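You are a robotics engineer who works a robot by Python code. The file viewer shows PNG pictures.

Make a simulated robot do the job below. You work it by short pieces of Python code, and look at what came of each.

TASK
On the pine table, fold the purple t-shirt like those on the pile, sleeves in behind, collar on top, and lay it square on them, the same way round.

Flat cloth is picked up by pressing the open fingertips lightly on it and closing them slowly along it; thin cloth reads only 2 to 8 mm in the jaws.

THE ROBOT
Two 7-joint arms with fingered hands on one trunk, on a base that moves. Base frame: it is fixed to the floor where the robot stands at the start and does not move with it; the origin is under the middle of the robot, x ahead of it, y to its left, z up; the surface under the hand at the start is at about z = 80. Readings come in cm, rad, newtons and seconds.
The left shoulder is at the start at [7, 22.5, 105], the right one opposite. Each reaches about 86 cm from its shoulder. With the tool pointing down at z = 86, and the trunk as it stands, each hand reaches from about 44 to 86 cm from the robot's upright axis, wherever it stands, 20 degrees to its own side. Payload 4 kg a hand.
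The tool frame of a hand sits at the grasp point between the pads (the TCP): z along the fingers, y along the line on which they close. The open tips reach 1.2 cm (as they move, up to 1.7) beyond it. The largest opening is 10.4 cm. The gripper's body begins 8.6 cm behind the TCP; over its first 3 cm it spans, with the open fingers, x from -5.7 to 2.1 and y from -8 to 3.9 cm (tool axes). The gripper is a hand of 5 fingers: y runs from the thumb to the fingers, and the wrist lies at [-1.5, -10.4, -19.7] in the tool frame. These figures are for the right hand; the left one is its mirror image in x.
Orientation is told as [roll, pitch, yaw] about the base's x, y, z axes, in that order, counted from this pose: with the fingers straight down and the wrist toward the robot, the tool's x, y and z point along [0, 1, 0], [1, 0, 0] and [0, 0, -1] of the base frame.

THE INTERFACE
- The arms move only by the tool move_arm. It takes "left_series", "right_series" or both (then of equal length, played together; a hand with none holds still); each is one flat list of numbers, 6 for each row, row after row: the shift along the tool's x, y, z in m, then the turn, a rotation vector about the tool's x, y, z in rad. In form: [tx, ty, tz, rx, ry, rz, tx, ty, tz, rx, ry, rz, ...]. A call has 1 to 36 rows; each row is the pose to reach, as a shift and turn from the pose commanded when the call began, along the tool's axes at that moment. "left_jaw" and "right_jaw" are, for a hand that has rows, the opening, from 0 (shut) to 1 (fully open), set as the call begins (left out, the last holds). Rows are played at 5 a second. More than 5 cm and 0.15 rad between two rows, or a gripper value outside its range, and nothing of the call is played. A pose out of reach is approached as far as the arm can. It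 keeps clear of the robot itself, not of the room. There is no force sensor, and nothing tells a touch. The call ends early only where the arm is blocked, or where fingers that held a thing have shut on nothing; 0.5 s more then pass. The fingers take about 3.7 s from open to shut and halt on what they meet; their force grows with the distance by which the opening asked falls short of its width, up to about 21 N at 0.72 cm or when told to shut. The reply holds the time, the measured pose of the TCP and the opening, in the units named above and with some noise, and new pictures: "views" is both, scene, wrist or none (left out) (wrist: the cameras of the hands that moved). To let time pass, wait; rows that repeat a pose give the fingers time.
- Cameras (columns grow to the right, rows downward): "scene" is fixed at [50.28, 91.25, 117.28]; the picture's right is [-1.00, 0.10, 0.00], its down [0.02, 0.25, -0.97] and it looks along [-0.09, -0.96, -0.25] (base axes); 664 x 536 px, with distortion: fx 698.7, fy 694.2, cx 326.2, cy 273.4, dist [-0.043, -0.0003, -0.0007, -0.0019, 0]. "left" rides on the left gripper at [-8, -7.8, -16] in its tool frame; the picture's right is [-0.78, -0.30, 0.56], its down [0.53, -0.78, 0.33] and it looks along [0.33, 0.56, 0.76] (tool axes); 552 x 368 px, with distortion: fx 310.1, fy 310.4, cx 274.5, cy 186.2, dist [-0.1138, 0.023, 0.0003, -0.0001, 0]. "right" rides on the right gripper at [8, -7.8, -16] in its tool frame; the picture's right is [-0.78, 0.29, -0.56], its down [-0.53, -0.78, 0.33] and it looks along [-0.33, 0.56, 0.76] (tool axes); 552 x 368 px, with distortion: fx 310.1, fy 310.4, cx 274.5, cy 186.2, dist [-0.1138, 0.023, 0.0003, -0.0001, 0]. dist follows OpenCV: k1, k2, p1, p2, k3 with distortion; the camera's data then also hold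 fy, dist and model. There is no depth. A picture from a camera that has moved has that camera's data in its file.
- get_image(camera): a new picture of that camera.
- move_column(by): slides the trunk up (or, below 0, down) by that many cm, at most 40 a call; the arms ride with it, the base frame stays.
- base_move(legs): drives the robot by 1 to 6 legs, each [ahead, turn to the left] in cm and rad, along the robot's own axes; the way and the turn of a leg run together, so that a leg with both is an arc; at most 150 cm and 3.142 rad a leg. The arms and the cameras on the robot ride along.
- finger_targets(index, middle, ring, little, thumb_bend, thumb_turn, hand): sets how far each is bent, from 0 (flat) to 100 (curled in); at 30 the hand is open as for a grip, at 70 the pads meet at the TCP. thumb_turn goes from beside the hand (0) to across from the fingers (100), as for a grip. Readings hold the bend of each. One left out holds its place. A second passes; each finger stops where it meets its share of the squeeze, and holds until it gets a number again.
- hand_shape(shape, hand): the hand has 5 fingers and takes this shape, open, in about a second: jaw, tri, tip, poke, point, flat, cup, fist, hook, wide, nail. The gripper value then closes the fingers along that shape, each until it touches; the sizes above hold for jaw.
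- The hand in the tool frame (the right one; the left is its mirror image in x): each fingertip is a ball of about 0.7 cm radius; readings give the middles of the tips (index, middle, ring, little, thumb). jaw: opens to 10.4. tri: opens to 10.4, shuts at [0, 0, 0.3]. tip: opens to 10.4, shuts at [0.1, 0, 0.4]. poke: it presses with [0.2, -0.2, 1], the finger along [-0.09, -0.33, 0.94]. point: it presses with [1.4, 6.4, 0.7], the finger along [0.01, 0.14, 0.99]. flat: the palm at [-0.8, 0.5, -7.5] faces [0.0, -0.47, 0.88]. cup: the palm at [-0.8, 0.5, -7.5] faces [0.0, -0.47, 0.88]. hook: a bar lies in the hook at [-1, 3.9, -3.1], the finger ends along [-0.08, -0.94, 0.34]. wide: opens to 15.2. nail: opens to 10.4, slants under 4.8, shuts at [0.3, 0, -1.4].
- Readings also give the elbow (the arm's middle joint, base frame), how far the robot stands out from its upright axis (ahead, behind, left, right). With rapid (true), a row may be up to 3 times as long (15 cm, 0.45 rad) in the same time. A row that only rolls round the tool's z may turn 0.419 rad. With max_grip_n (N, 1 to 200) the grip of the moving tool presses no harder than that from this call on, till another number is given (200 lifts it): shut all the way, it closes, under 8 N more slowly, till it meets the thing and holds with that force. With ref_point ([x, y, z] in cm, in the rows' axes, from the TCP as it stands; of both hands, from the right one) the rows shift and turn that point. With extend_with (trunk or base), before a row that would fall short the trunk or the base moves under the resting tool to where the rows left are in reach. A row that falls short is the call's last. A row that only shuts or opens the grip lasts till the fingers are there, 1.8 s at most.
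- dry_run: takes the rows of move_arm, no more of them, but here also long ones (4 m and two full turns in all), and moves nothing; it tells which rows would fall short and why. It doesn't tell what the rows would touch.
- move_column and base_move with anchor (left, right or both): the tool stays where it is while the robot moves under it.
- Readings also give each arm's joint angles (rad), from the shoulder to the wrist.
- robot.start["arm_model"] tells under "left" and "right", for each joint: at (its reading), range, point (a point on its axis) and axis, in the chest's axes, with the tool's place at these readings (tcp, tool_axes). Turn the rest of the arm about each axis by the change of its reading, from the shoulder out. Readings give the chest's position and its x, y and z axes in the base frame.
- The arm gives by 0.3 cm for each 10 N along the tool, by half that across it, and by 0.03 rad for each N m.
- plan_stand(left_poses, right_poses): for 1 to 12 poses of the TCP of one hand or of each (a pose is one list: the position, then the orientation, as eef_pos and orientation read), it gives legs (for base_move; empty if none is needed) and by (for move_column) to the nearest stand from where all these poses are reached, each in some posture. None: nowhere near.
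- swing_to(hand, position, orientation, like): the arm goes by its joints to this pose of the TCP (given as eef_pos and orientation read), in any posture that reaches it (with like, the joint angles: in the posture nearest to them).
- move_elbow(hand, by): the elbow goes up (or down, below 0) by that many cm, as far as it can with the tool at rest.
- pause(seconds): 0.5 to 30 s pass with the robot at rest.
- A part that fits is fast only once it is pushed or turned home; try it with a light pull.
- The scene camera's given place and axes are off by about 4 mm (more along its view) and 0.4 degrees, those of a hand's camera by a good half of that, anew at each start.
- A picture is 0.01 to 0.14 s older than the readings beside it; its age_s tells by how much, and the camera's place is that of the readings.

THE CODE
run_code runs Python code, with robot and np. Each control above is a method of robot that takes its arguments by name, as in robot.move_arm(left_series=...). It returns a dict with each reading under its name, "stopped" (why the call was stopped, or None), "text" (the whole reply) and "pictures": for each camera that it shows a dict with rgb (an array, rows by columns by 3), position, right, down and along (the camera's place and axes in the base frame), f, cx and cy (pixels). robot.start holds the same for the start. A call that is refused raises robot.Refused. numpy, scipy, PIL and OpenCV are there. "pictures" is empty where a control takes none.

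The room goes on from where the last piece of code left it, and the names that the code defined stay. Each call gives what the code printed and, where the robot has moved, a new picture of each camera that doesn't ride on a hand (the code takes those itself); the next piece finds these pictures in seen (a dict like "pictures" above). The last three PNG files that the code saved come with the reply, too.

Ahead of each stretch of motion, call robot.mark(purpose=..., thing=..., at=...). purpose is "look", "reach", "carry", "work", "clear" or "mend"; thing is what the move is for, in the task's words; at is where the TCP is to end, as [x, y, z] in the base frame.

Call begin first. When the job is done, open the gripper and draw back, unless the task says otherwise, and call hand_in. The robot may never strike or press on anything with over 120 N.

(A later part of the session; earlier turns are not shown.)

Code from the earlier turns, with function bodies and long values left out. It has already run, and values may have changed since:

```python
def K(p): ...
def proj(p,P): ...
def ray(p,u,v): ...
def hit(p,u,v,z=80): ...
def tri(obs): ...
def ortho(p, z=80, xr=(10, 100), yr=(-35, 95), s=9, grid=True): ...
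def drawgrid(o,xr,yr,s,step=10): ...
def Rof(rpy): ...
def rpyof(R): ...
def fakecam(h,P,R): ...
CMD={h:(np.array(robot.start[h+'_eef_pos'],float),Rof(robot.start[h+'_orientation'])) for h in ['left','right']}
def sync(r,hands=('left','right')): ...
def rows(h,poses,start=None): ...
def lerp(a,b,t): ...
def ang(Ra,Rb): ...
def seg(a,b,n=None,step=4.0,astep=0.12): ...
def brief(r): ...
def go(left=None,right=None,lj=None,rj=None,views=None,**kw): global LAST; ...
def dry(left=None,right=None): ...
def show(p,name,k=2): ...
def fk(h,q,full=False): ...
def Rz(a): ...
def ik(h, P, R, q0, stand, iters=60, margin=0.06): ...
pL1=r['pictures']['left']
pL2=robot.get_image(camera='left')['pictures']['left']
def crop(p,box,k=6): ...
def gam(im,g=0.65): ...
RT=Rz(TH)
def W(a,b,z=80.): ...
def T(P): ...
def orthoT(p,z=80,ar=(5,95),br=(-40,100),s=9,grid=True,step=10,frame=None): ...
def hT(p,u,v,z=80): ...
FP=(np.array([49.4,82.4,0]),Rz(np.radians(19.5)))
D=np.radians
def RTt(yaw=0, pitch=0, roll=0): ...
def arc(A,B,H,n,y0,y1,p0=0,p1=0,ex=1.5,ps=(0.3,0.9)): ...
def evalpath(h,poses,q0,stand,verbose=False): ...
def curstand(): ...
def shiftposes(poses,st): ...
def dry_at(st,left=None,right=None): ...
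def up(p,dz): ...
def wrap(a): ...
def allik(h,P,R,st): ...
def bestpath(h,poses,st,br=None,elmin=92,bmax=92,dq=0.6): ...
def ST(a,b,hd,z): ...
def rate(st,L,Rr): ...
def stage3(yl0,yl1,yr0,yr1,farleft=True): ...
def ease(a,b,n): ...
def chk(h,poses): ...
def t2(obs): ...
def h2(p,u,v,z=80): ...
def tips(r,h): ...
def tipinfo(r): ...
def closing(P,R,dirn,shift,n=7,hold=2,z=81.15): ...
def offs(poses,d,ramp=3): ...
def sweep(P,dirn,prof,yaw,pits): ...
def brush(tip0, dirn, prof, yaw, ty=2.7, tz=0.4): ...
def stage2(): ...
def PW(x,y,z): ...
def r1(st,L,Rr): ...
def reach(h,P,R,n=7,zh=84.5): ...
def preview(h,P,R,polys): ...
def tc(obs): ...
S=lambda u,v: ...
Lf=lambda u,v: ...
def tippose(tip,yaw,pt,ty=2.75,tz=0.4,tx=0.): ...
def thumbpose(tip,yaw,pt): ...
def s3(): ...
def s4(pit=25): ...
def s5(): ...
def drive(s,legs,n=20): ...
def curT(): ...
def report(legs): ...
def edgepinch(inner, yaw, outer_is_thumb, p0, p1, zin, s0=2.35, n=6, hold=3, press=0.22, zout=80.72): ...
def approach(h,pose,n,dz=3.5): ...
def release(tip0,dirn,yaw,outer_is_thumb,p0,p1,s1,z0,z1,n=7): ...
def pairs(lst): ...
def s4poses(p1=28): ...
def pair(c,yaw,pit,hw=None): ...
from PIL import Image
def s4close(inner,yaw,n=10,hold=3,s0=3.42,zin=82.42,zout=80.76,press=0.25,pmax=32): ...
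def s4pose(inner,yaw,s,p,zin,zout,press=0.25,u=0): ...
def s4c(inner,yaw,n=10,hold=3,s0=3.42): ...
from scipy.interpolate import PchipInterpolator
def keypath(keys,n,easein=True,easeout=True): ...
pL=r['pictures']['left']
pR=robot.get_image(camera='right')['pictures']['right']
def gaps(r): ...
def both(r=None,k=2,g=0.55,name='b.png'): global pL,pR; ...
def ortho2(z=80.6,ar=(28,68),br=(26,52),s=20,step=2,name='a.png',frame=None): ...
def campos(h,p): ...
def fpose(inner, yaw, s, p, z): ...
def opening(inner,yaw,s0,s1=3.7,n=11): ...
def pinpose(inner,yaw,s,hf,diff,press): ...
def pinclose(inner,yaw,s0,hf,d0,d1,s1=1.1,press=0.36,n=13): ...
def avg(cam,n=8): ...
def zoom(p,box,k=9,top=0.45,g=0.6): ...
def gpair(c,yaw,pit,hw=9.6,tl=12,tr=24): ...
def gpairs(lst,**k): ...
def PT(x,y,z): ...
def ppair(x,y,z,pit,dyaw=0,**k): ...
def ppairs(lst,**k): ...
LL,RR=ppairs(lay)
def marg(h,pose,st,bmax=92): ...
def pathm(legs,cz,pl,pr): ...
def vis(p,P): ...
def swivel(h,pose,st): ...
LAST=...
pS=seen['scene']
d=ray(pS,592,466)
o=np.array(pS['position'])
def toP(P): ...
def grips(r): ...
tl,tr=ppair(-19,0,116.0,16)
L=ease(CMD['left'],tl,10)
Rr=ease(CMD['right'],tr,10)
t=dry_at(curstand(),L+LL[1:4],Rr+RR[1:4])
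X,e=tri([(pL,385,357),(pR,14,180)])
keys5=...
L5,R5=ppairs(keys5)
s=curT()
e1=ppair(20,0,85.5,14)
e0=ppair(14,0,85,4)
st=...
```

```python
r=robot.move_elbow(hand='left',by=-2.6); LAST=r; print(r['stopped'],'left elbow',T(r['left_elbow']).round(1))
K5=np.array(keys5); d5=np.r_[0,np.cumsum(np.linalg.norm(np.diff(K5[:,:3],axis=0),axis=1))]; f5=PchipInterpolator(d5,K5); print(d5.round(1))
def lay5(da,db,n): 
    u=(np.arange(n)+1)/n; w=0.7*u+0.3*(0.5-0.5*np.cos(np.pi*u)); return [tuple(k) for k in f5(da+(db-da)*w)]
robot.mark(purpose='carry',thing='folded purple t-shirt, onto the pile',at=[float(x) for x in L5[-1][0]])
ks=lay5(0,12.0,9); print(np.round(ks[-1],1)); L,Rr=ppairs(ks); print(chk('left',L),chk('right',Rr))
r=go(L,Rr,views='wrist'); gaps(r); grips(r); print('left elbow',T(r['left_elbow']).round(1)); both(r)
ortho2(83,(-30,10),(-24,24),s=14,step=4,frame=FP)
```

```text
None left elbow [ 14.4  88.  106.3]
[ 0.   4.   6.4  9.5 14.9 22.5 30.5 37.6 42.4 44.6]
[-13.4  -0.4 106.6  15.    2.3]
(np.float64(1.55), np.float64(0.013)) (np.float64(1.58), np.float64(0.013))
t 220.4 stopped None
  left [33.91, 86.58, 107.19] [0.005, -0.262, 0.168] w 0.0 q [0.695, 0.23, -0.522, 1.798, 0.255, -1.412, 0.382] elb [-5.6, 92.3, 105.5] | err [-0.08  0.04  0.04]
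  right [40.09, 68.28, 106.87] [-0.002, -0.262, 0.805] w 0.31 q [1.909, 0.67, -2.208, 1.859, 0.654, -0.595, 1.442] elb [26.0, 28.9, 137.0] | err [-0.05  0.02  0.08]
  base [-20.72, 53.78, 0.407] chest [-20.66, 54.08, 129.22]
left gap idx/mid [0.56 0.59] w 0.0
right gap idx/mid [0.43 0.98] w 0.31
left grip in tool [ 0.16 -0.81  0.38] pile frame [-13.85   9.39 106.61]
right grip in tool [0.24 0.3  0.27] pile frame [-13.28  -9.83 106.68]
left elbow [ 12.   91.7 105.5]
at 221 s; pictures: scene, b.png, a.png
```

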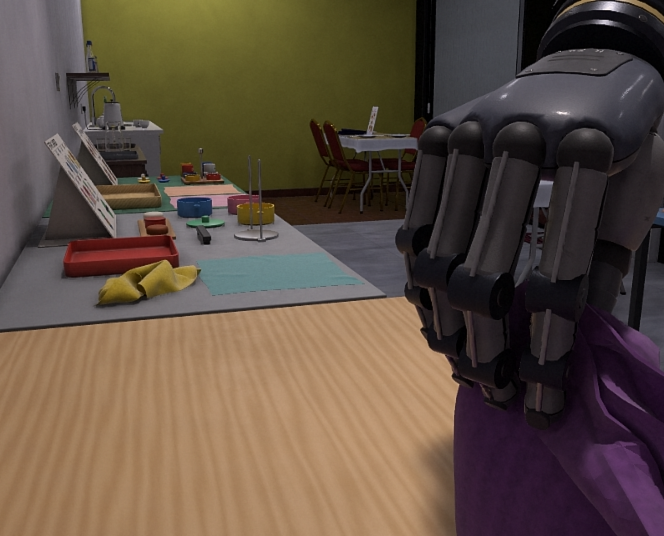

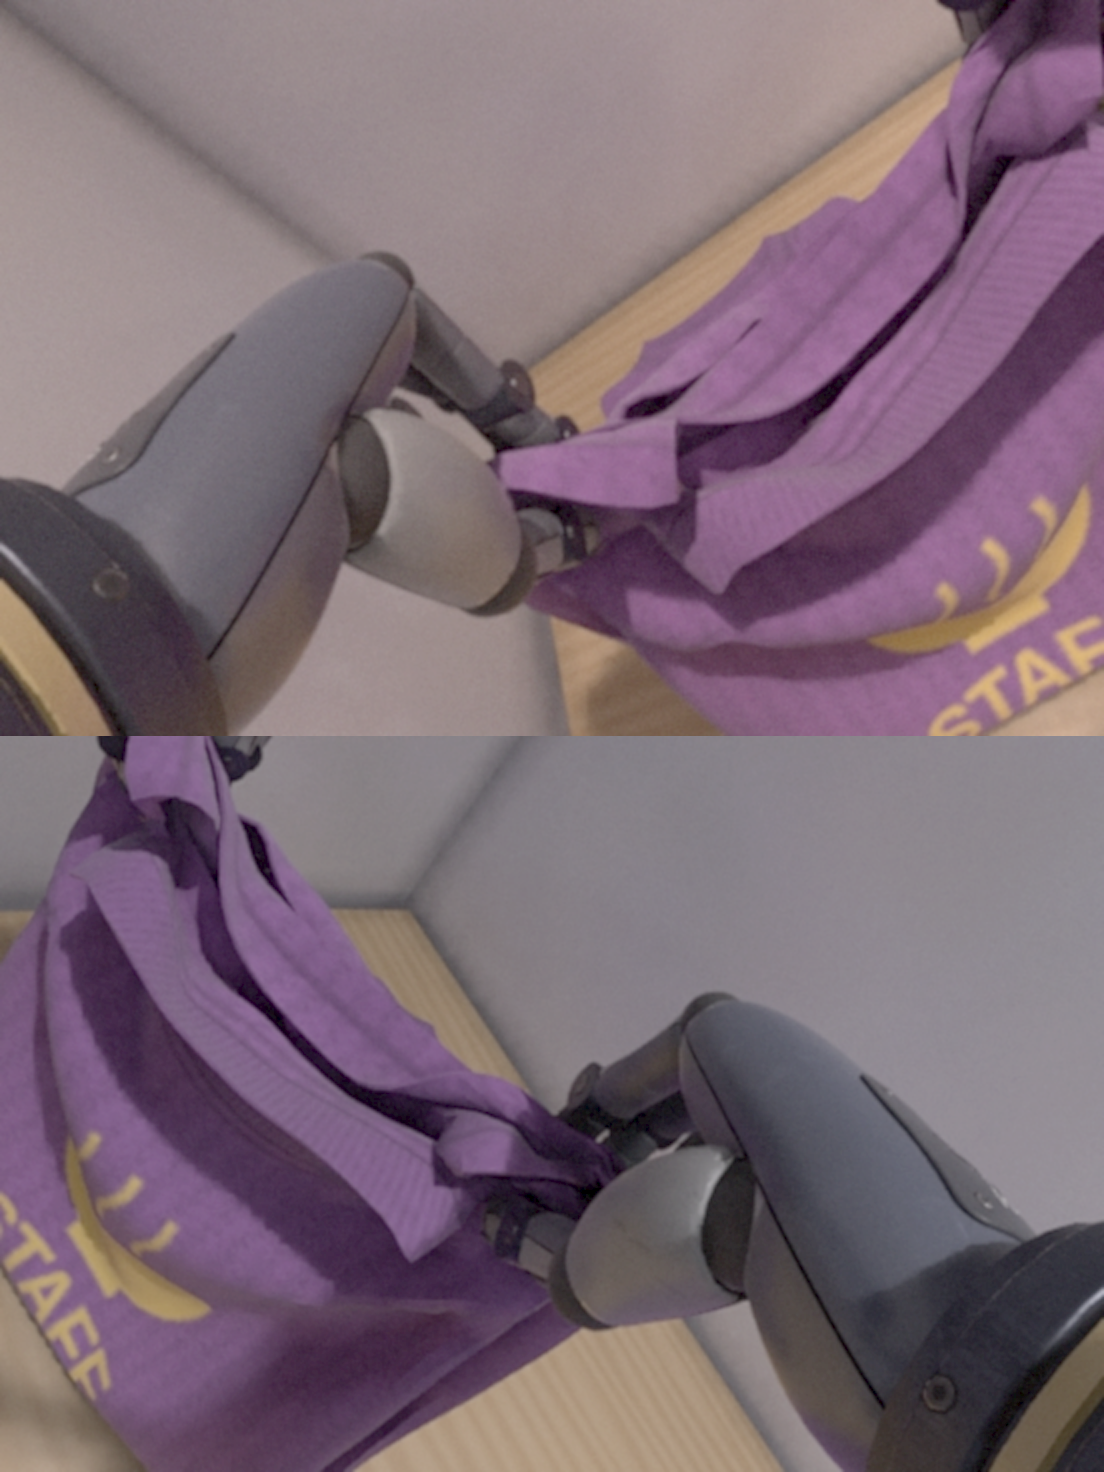

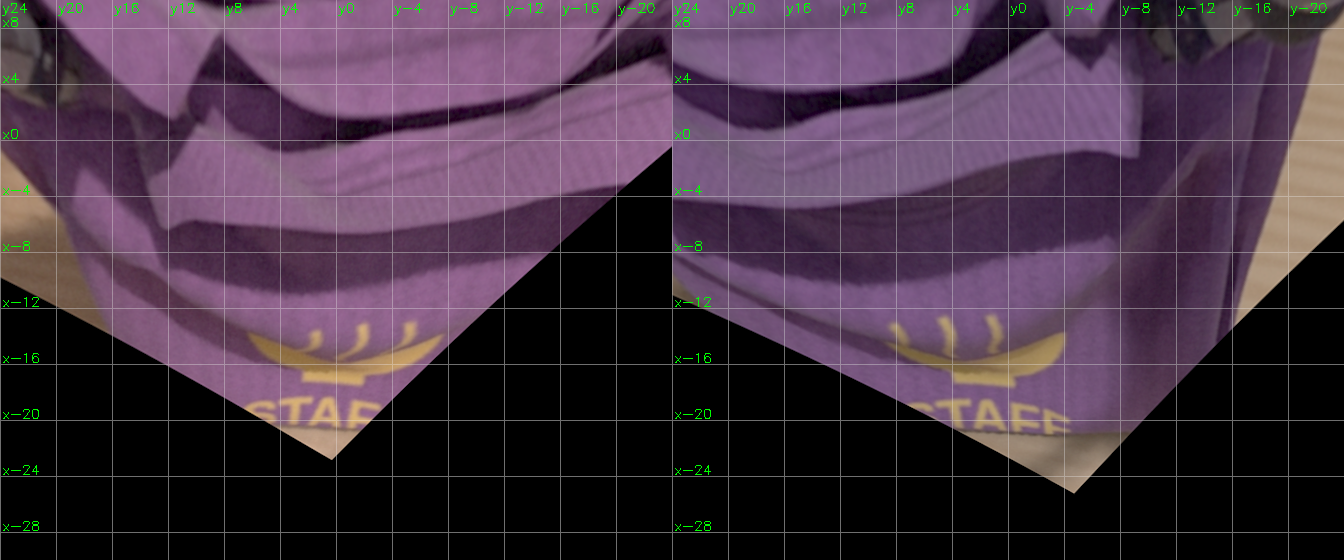

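```python
tl,tr=ppair(-5,-0.4,103.3,6,1.0)
L=ease(CMD['left'],tl,8); Rr=ease(CMD['right'],tr,8); print(chk('left',L),chk('right',Rr))
print(marg('left',tl,curstand()),marg('right',tr,curstand()))
print([round(float(np.linalg.norm(campos('left',a)-campos('right',b))),1) for a,b in zip(L,Rr)])
t=dry_at(curstand(),L,Rr); print(t)
if 'every row' in t:
    r=go(L,Rr,views='wrist'); gaps(r); grips(r); print('left elbow',T(r['left_elbow']).round(1)); both(r)
    ortho2(83.5,(-30,22),(-24,24),s=14,step=4,frame=FP)
```

```text
(np.float64(1.35), np.float64(0.023)) (np.float64(1.28), np.float64(0.023))
(np.float64(0.3936186150060859), array([ 0.87275963, -0.00781138, -0.3354958 ,  1.23038447,  0.21301219, -1.3118014 ,  0.09208524]), array([ 17.90974525,  85.34625747, 109.47120656])) (np.float64(0.7747692417489247), array([ 0.99757926,  0.40499547, -0.81010072,  1.36088894,  0.7162566 , -1.16371868,  0.28491197]), array([ 30.25837175,  30.97579656, 113.63120155]))
[11.3, 11.1, 10.9, 10.7, 10.5, 10.4, 10.2, 10.1]
every row is in reach
t 226.3 stopped None
  left [42.1, 89.44, 103.85] [0.005, -0.107, 0.152] w 0.0 q [0.967, 0.176, -0.654, 1.241, 0.44, -1.244, 0.316] elb [0.5, 92.8, 112.0] | err [-0.1  -0.02  0.07]
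  right [47.83, 71.07, 103.67] [-0.002, -0.112, 0.778] w 0.31 q [1.775, 0.478, -2.149, 1.372, 1.271, -0.508, 0.84] elb [27.4, 35.5, 134.4] | err [-0.04  0.01  0.06]
  base [-20.72, 53.78, 0.407] chest [-20.65, 54.09, 129.3]
left gap idx/mid [0.56 0.59] w 0.0
right gap idx/mid [0.43 0.98] w 0.31
left grip in tool [ 0.16 -0.81  0.38] pile frame [ -5.25   9.38 103.38]
right grip in tool [0.24 0.3  0.27] pile frame [ -5.07  -9.81 103.43]
left elbow [ 18.  91. 112.]
at 227 s; pictures: scene, b.png, a.png
```

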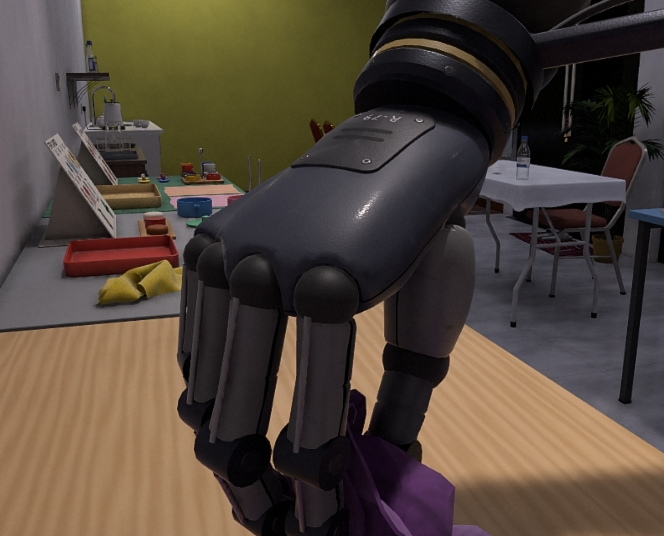

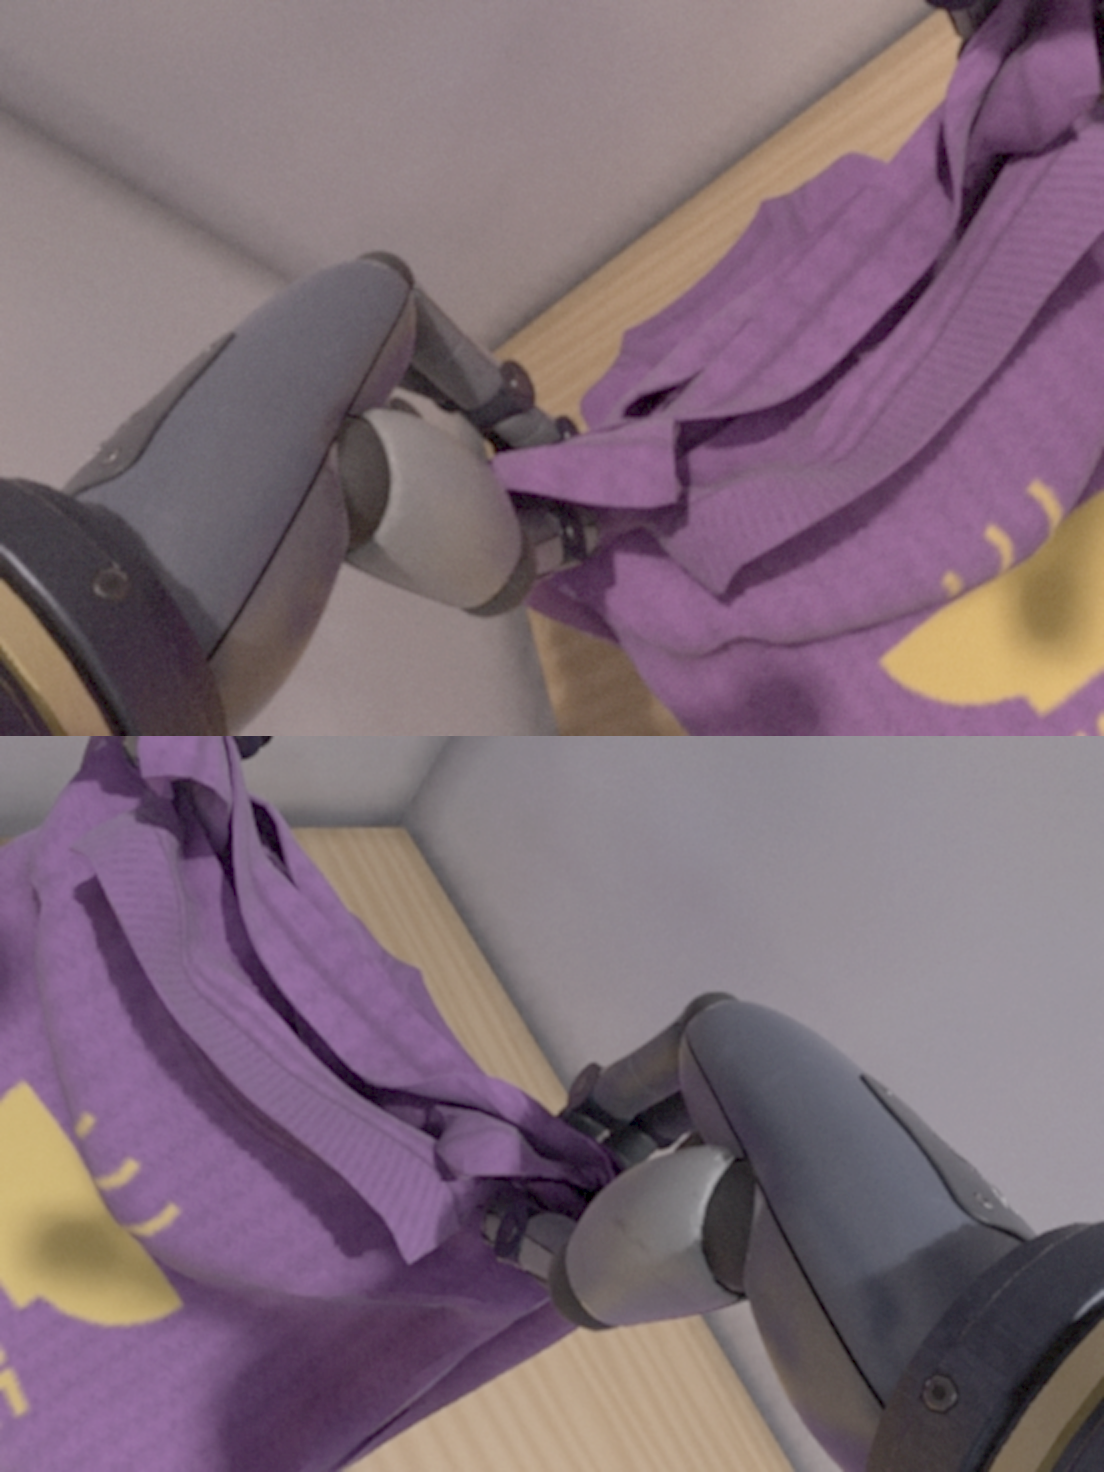

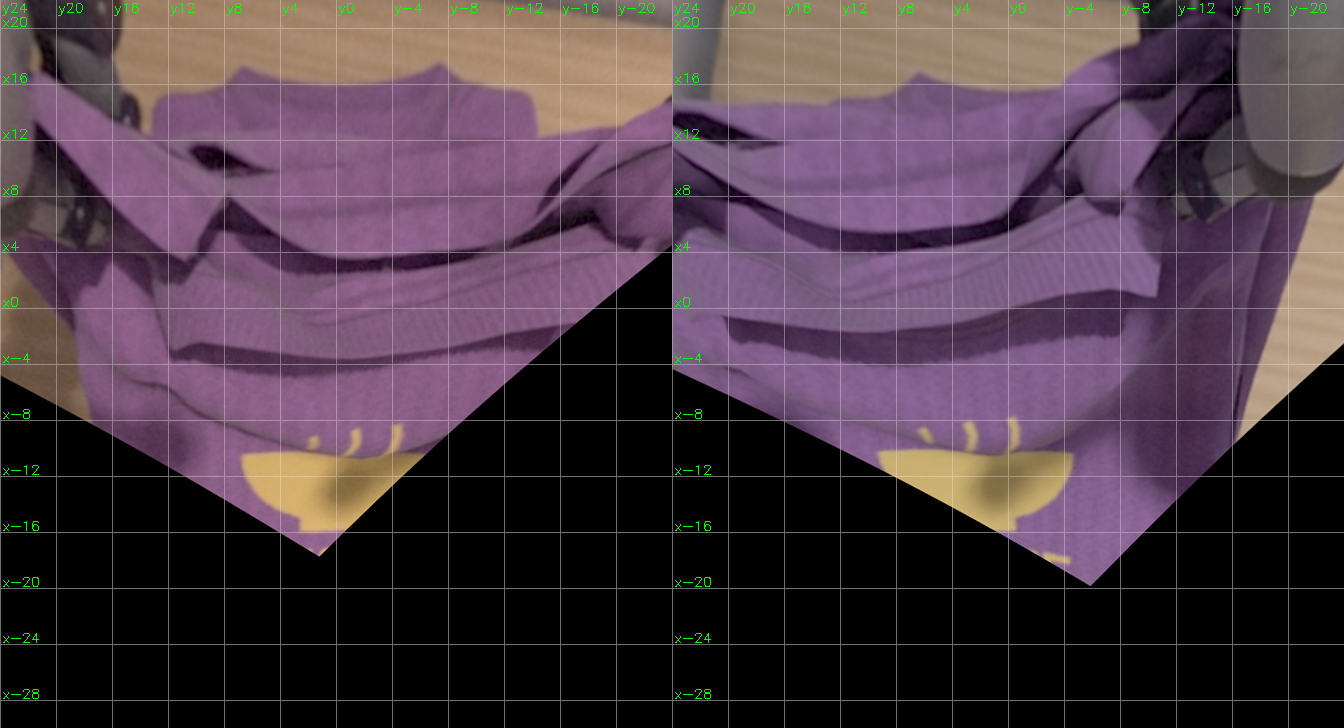

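```python
pL22,pR22=pL,pR
c=[]
for k,v in list(globals().items()):
    if isinstance(v,dict) and 'rgb' in v and 'position' in v:
        n=sum(0<u<v['rgb'].shape[1] and 0<w<v['rgb'].shape[0] for u,w in [proj(v,PW(x,y,82.5))[0] for x in (-17,0,17) for y in (-14,0,14)])
        if n>=6: c.append((k,int(n),toP(v['position']).round(0).tolist()))
print(c)
X,e=tri([(pL,881/2,661/2),(pR,22/2,(1082-736)/2)]); print('bowl left tip',toP(X).round(2),e)
X,e=tri([(pL,1040/2,714/2),(pR,-12/2,(1265-736)/2)]); print('foot?',toP(X).round(2),e)
for z in (84,85,86,87): print(z,'F top right',toP(hit(pR,27/2,(1412-736)/2,z)).round(1))
```

```text
[('p', 9, [-25.0, -28.0, 122.0]), ('pL1', 9, [-25.0, -28.0, 122.0]), ('pL2', 9, [-20.0, -17.0, 125.0]), ('pL3', 9, [-13.0, -20.0, 141.0]), ('pL8', 9, [-34.0, -40.0, 117.0]), ('pL9', 6, [-29.0, -47.0, 105.0]), ('pL11', 9, [-32.0, -41.0, 116.0]), ('pR14', 7, [-46.0, -100.0, 108.0]), ('pR15', 9, [-40.0, -34.0, 109.0]), ('pL', 6, [-15.0, 3.0, 119.0]), ('pR', 6, [-17.0, -7.0, 119.0]), ('fl', 7, [-19.0, 4.0, 118.0]), ('fr_', 7, [-21.0, -7.0, 118.0]), ('pL21', 8, [-32.0, 4.0, 130.0]), ('pR21', 9, [-34.0, -7.0, 129.0]), ('pL22', 6, [-15.0, 3.0, 119.0]), ('pR22', 6, [-17.0, -7.0, 119.0])]
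bowl left tip [-11.67   5.91  90.77] [array([0.9, 1.6]), array([ 1.7, -0.5])]
foot? [-15.86   2.54  80.82] [array([-0.7, -1.3]), array([-1.5,  0.5])]
84 F top right [-17.9  -4.6  84. ]
85 F top right [-17.9  -4.6  85. ]
86 F top right [-17.9  -4.7  86. ]
87 F top right [-17.8  -4.8  87. ]
at 227 s; pictures: none, as the robot has not moved
```

```python
Image.fromarray(np.hstack([np.asarray(gam(orthoT(p,82.4,(-24,24),(-20,20),s=16,step=4,frame=FP),0.7)) for p in (pL2,pL1)])).save('a.png')
```

```text
at 227 s; pictures: a.png
```

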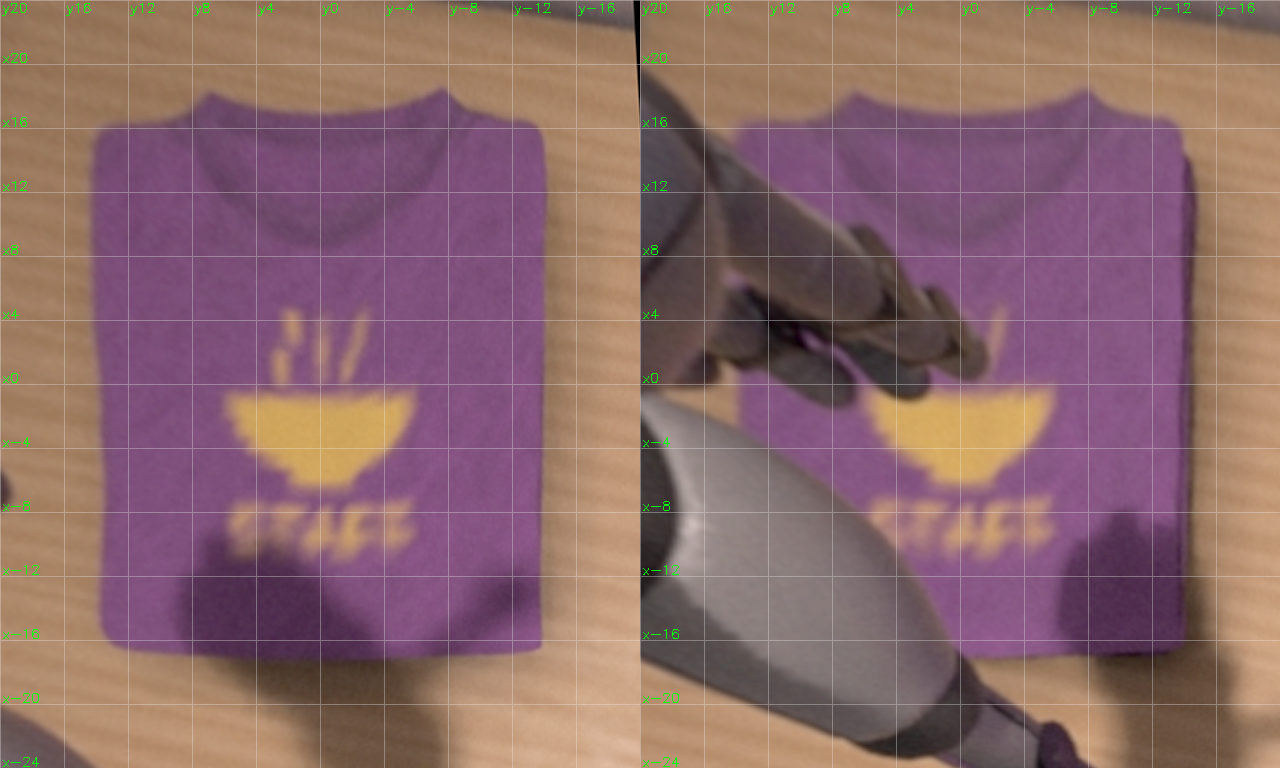

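```python
tl,tr=ppair(0.5,-0.4,97.0,15,0.6)
L=ease(CMD['left'],tl,6); Rr=ease(CMD['right'],tr,6); print(chk('left',L),chk('right',Rr))
t=dry_at(curstand(),L,Rr); print(t)
if 'every row' in t:
    r=go(L,Rr); gaps(r); print('left elbow',T(r['left_elbow']).round(1))
    s=curT(); swivel('left',CMD['left'],curstand())
    for dd,tt in ((10,-2),(21,-4)):
        x,y,h=drive(s,[[dd,D(tt)]])[-1]; st=ST(x,y,np.degrees(h),129.3); Q,mg,el,d=allik('left',*CMD['left'],st); e=el@RT
        ok=np.where((mg[1]>0.05)&(e[:,2]<125))[0]; print(dd,np.round([x,y,np.degrees(h)],1),[(e[i].round(0).tolist(),round(float(Q[1][i][2]),2)) for i in ok])
```

```text
(np.float64(1.58), np.float64(0.03)) (np.float64(1.6), np.float64(0.03))
every row is in reach
t 228.8 stopped None
  left [47.28, 91.29, 97.68] [0.0, -0.26, 0.141] w 0.0 q [0.948, 0.115, -0.668, 0.949, 0.398, -0.831, 0.251] elb [1.1, 90.9, 111.2] | err [-0.09 -0.01  0.09]
  right [52.93, 72.79, 97.34] [-0.002, -0.265, 0.77] w 0.31 q [1.552, 0.412, -2.093, 1.112, 0.944, -0.302, 1.018] elb [27.7, 37.9, 127.5] | err [-0.03 -0.05  0.11]
  base [-20.72, 53.78, 0.407] chest [-20.66, 54.08, 129.12]
left gap idx/mid [0.56 0.59] w 0.0
right gap idx/mid [0.43 0.98] w 0.31
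left elbow [ 18.3  89.1 111.2]
   [ 32.8  17.8 109. ] 0.26 [ 0.85 -0.14 -0.11  0.94  0.09 -0.89 -0.12]
   [ 33.4  21.  109.4] 0.34 [ 0.87 -0.02 -0.34  0.94  0.22 -0.87  0.04]
   [ 34.3  24.  110.6] 0.34 [ 0.92  0.08 -0.58  0.94  0.35 -0.84  0.19]
   [ 35.3  26.5 112.5] 0.34 [ 1.    0.17 -0.82  0.94  0.48 -0.79  0.34]
   [ 36.3  28.4 115. ] 0.34 [ 1.09  0.23 -1.08  0.94  0.6  -0.73  0.5 ]
   [ 37.3  29.5 118. ] 0.34 [ 1.2   0.27 -1.34  0.94  0.71 -0.65  0.65]
   [ 38.2  29.8 121.1] 0.34 [ 1.32  0.28 -1.61  0.94  0.82 -0.57  0.8 ]
   [ 39.   29.3 124.3] 0.34 [ 1.44  0.26 -1.88  0.94  0.91 -0.47  0.96]
   [ 39.5  27.9 127.3] 0.34 [ 1.55  0.22 -2.14  0.94  0.99 -0.38  1.13]
   [ 39.9  25.8 129.9] 0.18 [ 1.64  0.14 -2.39  0.94  1.03 -0.27  1.34]
   [ 32.1  10.5 111.3] 0.0 [ 0.89 -0.4   0.46  0.94 -0.22 -0.87 -0.49]
   [ 32.2  13.5 109.8] 0.11 [ 0.85 -0.29  0.21  0.94 -0.09 -0.89 -0.33]
   [ 32.6  16.7 109. ] 0.23 [ 0.84 -0.17 -0.03  0.94  0.04 -0.9  -0.17]
10 [-0.3 59.  10.6] [([20.0, 82.0, 101.0], -0.15), ([20.0, 84.0, 101.0], -0.21), ([20.0, 86.0, 102.0], -0.27), ([20.0, 88.0, 102.0], -0.34), ([21.0, 90.0, 103.0], -0.4), ([21.0, 91.0, 103.0], -0.47), ([21.0, 93.0, 104.0], -0.54), ([21.0, 94.0, 105.0], -0.62), ([22.0, 96.0, 106.0], -0.69), ([22.0, 97.0, 107.0], -0.77), ([22.0, 98.0, 108.0], -0.85), ([23.0, 100.0, 110.0], -0.94), ([23.0, 101.0, 111.0], -1.03), ([24.0, 101.0, 113.0], -1.12), ([24.0, 102.0, 114.0], -1.22), ([25.0, 103.0, 116.0], -1.32), ([25.0, 103.0, 118.0], -1.42), ([26.0, 103.0, 119.0], -1.52), ([27.0, 104.0, 121.0], -1.63), ([27.0, 103.0, 123.0], -1.73), ([28.0, 103.0, 124.0], -1.83), ([21.0, 75.0, 103.0], 0.11), ([21.0, 77.0, 102.0], 0.05), ([20.0, 79.0, 102.0], -0.02), ([20.0, 81.0, 102.0], -0.08)]
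21 [10.6 60.9  8.6] [([22.0, 84.0, 97.0], -0.18), ([23.0, 86.0, 97.0], -0.23), ([23.0, 88.0, 98.0], -0.28), ([23.0, 90.0, 98.0], -0.33), ([23.0, 92.0, 99.0], -0.39), ([24.0, 95.0, 99.0], -0.44), ([24.0, 96.0, 100.0], -0.5), ([25.0, 98.0, 101.0], -0.57), ([25.0, 100.0, 103.0], -0.64), ([26.0, 102.0, 104.0], -0.71), ([27.0, 103.0, 106.0], -0.8), ([28.0, 105.0, 107.0], -0.88), ([28.0, 106.0, 109.0], -0.98), ([29.0, 107.0, 111.0], -1.08), ([30.0, 108.0, 113.0], -1.19), ([31.0, 108.0, 115.0], -1.3), ([32.0, 109.0, 117.0], -1.42), ([33.0, 109.0, 119.0], -1.54), ([34.0, 109.0, 121.0], -1.66), ([35.0, 109.0, 123.0], -1.78), ([36.0, 109.0, 125.0], -1.9), ([23.0, 75.0, 99.0], 0.02), ([23.0, 77.0, 98.0], -0.03), ([22.0, 79.0, 98.0], -0.08), ([22.0, 81.0, 97.0], -0.13)]
at 229 s; pictures: scene
```

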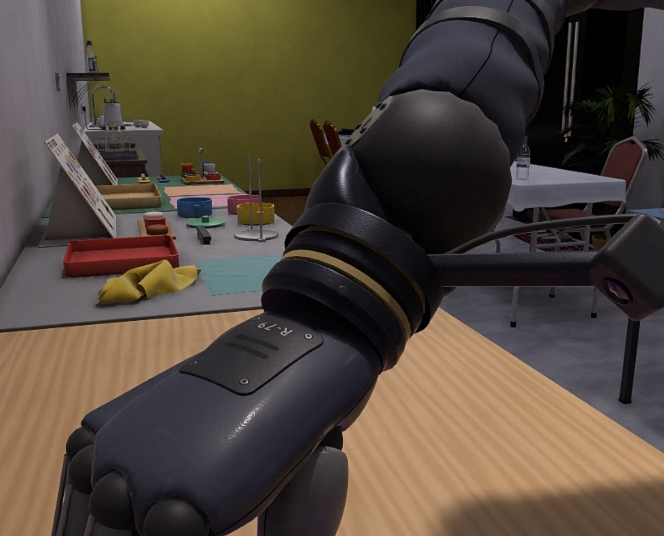

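```python
keep=dict(CMD)
r=robot.move_elbow(hand='left',by=-2.3); LAST=r; print(r['stopped'],'left elbow',T(r['left_elbow']).round(1),r['left_joint angles'])
if T(r['left_elbow'])[1]<85.5:
    r=robot.base_move(legs=[[10,float(D(-2.5))]],anchor='both'); LAST=r; brief(r); gaps(r); grips(r); s=curT(); print(s[0],s[1],np.degrees(s[2]),'left elbow',T(r['left_elbow']).round(1))
```

```text
None left elbow [ 18.   84.2 109.2] [0.862, -0.044, -0.298, 0.948, 0.197, -0.885, 0.007]
t 232.7 stopped None
  left [46.99, 91.15, 97.62] [0.002, -0.264, 0.143] w 0.0 q [0.52, 0.044, -0.278, 1.56, 0.115, -1.14, 0.087] elb [3.3, 88.5, 101.5] | err [-0.38 -0.15  0.03]
  right [52.51, 72.6, 97.29] [-0.002, -0.264, 0.764] w 0.31 q [1.47, 0.599, -1.909, 1.58, 0.518, -0.59, 1.276] elb [35.1, 33.3, 125.7] | err [-0.45 -0.24  0.06]
  base [-11.6, 57.8, 0.364] chest [-11.76, 57.75, 129.18]
left gap idx/mid [0.56 0.59] w 0.0
right gap idx/mid [0.43 0.98] w 0.31
left grip in tool [ 0.16 -0.81  0.38] pile frame [ 0.01  9.35 97.04]
right grip in tool [0.24 0.3  0.27] pile frame [-0.11 -9.92 97.1 ]
-0.6275726286439544 58.931878067780744 10.010807085650155 left elbow [ 20.   86.3 101.5]
at 233 s; pictures: scene
```

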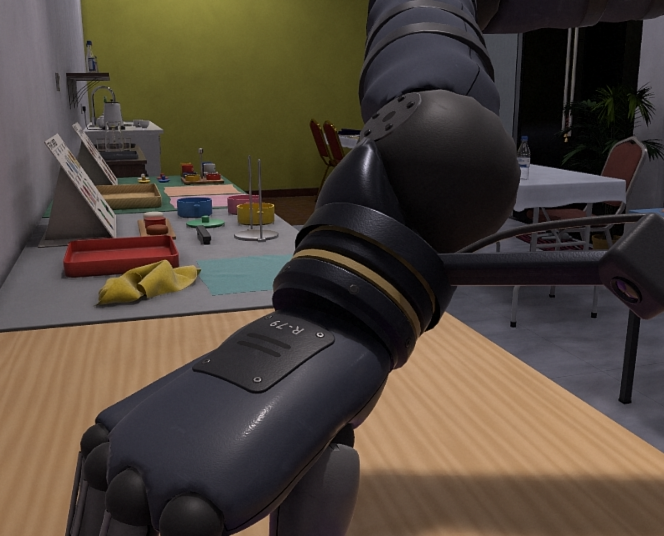

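```python
r=robot.base_move(legs=[[12,float(D(-2.3))]],anchor='both'); LAST=r; print(r['stopped'])
r=robot.pause(seconds=0.5); LAST=r; sync(r); gaps(r); grips(r); s=curT(); print(s[0],s[1],np.degrees(s[2]),'left elbow',T(r['left_elbow']).round(1))
k6=np.array([(0,-0.4,97,15,0.6),(4,-0.4,93,13,0.4),(7.3,-0.4,89.8,11,0.2),(9.3,-0.4,87.6,9,0)])
d6=np.r_[0,np.cumsum(np.linalg.norm(np.diff(k6[:,:3],axis=0),axis=1))]; f6=PchipInterpolator(d6/d6[-1],k6); u=(np.arange(8)+1)/8
L,Rr=ppairs([tuple(k) for k in f6(0.7*u+0.3*(0.5-0.5*np.cos(np.pi*u)))]); print(chk('left',L),chk('right',Rr))
t=dry_at(curstand(),L+[e0[0],e1[0]],Rr+[e0[1],e1[1]]); print(t)
if 'every row' in t and T(r['left_elbow'])[1]<90.5:
    r=go(L,Rr,views='wrist'); gaps(r); grips(r); print('left elbow',T(r['left_elbow']).round(1)); both(r)
    ortho2(83,(-14,26),(-20,20),s=16,step=4,frame=FP)
```

```text
None
left gap idx/mid [0.56 0.59] w 0.0
right gap idx/mid [0.43 0.98] w 0.31
left grip in tool [ 0.16 -0.81  0.38] pile frame [-0.08  9.6  97.01]
right grip in tool [0.24 0.3  0.27] pile frame [-0.1  -9.71 97.07]
11.21475819468099 60.775814257275364 7.926312300910254 left elbow [22.5 88.5 97.3]
(np.float64(1.94), np.float64(0.017)) (np.float64(1.91), np.float64(0.017))
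every row is in reach
t 238.9 stopped None
  left [55.83, 94.28, 88.15] [-0.005, -0.155, 0.133] w 0.0 q [0.449, 0.208, -0.438, 1.478, 0.187, -1.023, 0.255] elb [11.8, 96.1, 100.6] | err [0.01 0.01 0.03]
  right [61.13, 75.8, 87.87] [0.002, -0.155, 0.759] w 0.31 q [1.319, 0.478, -1.937, 1.433, 0.494, -0.553, 1.272] elb [45.2, 39.3, 120.9] | err [-0.05  0.03 -0.01]
  base [-0.16, 61.78, 0.328] chest [-0.5, 61.82, 129.1]
left gap idx/mid [0.56 0.6 ] w 0.0
right gap idx/mid [0.43 0.98] w 0.31
left grip in tool [ 0.17 -0.81  0.34] pile frame [ 9.33  9.37 87.69]
right grip in tool [0.24 0.3  0.27] pile frame [ 9.06 -9.79 87.65]
left elbow [ 29.8  92.1 100.6]
at 239 s; pictures: scene, b.png, a.png
```

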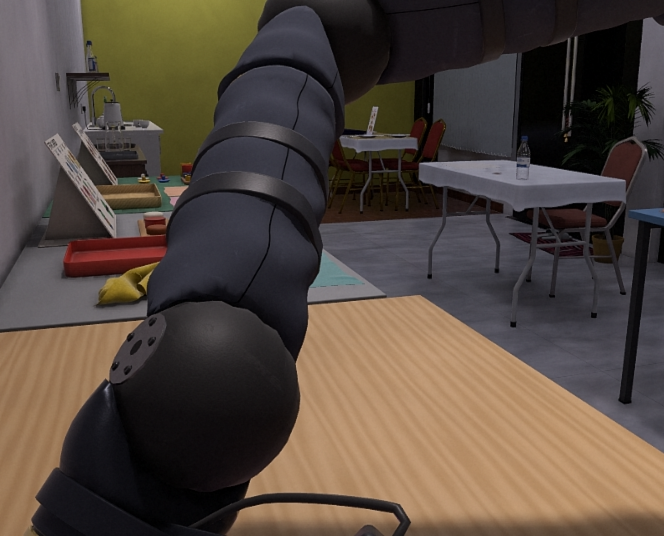

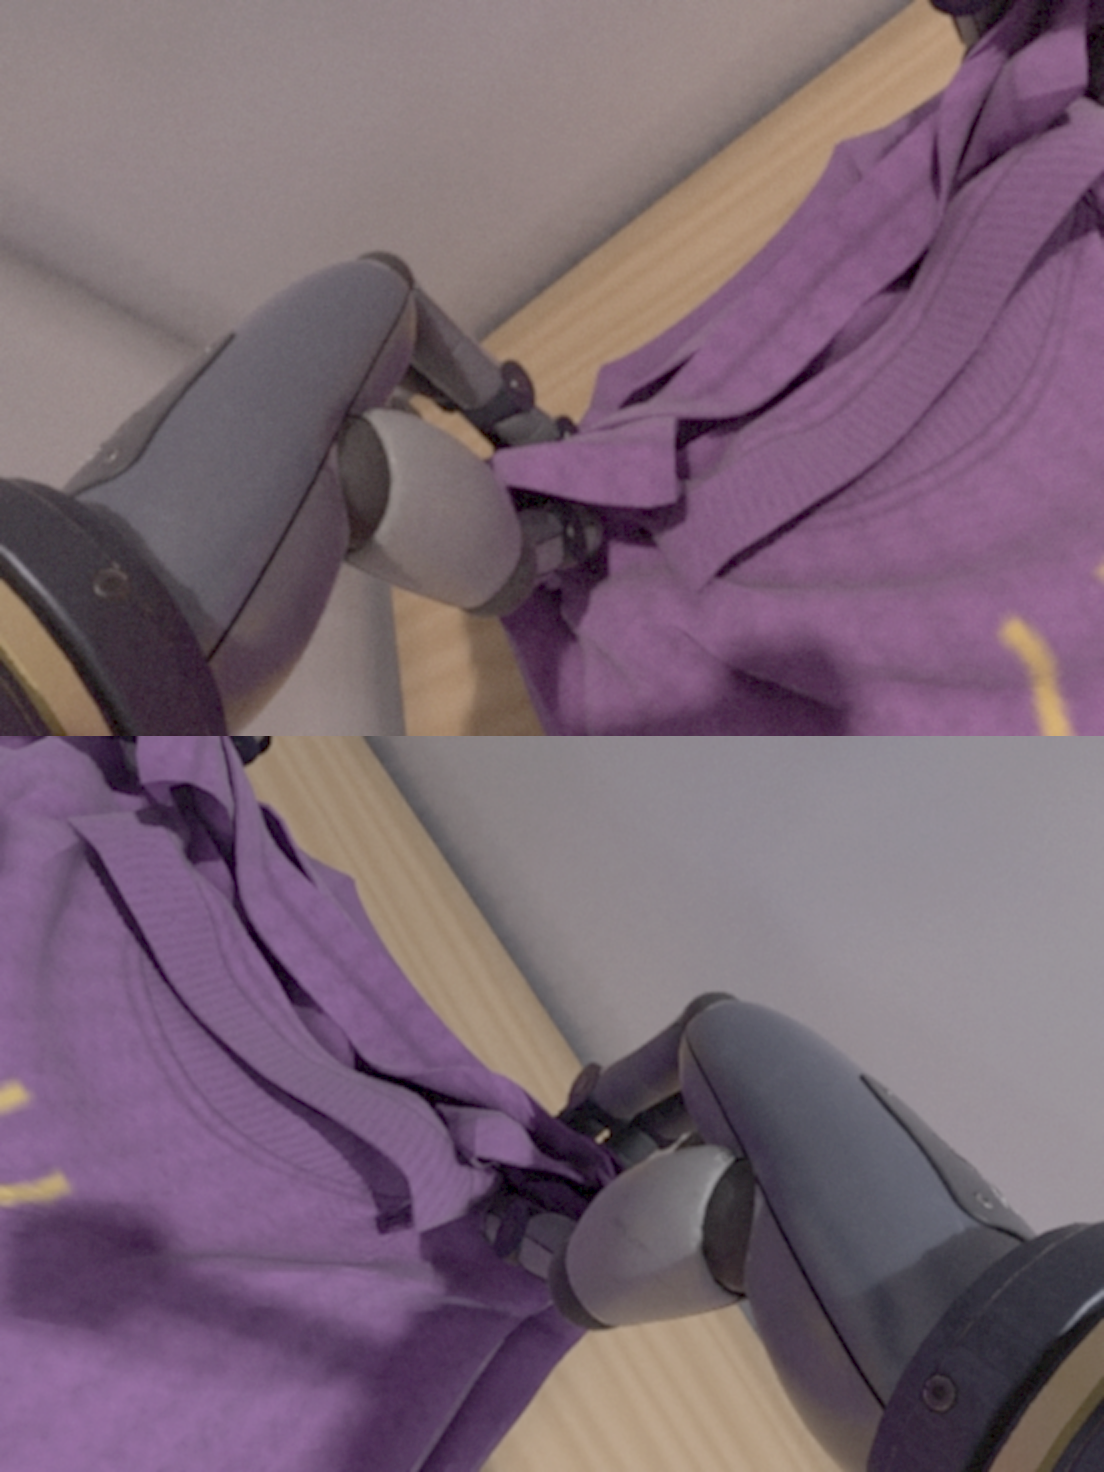

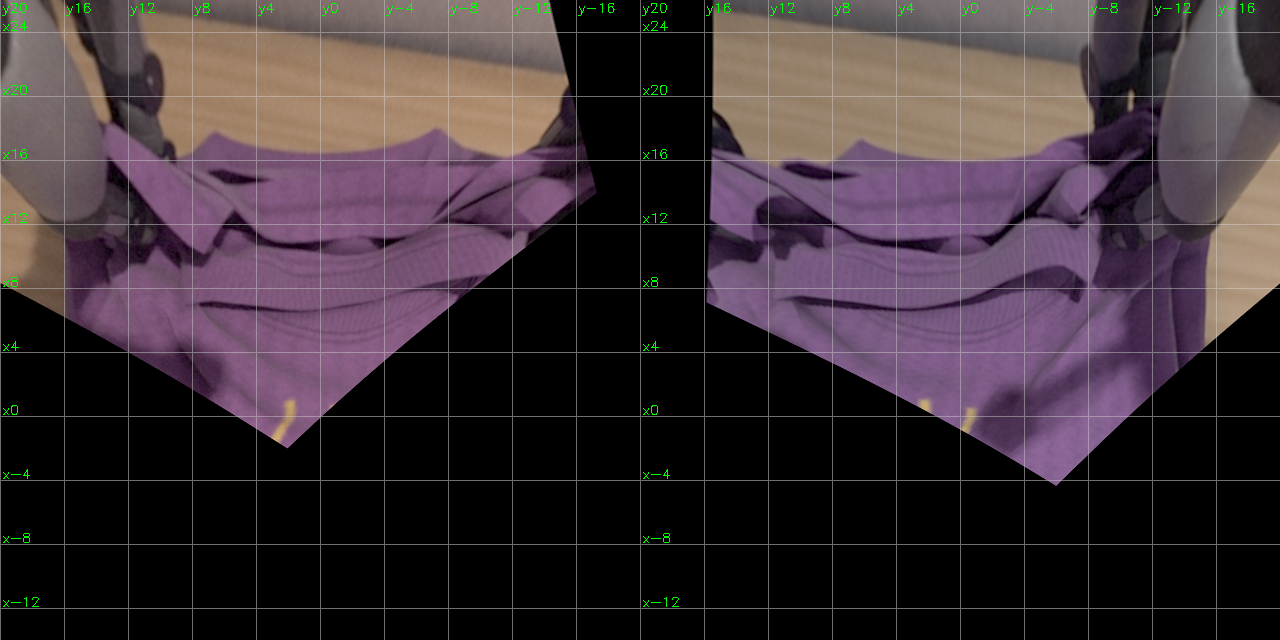

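```python
st=curstand(); Q,mg,el,d=allik('left',*CMD['left'],st); zmin=el[:,2].min(); print(zmin,LAST['left_elbow'][2])
r=robot.move_elbow(hand='left',by=float(round(zmin-LAST['left_elbow'][2],1))); LAST=r; print(r['stopped'],'left elbow',T(r['left_elbow']).round(1))
L,Rr=ppairs([(9.9,-0.35,87.3,8.3,0),(10.7,-0.3,86.8,7.3,0.1),(11.4,-0.25,86.3,6.2,0.2),(11.8,-0.2,85.8,5.4,0.3),(11.9,-0.2,85.4,5,0.3)])
r=go(L,Rr,views='wrist'); gaps(r); grips(r); print('left elbow',T(r['left_elbow']).round(1)); both(r)
ortho2(84,(-8,26),(-20,20),s=16,step=4,frame=FP)
```

```text
99.17259232214616 100.6
None left elbow [29.2 88.3 99.6]
t 242.5 stopped None
  left [57.99, 95.25, 86.54] [0.003, -0.087, 0.135] w 0.0 q [0.553, 0.164, -0.443, 1.276, 0.222, -1.005, 0.206] elb [15.1, 95.7, 102.2] | err [-0.2  -0.07  0.67]
  right [63.4, 76.86, 86.09] [0.003, -0.091, 0.764] w 0.29 q [1.372, 0.346, -2.068, 1.211, 0.763, -0.426, 1.141] elb [45.6, 43.7, 121.9] | err [-0.23  0.01  0.38]
  base [-0.17, 61.77, 0.328] chest [-0.8, 61.68, 129.11]
left gap idx/mid [0.56 0.6 ] w 0.0
right gap idx/mid [0.53 0.99] w 0.29
left grip in tool [ 0.17 -0.81  0.34] pile frame [11.66  9.57 86.13]
right grip in tool [0.23 0.39 0.3 ] pile frame [11.63 -9.52 85.83]
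left elbow [ 32.9  91.1 102.2]
at 243 s; pictures: scene, b.png, a.png
```

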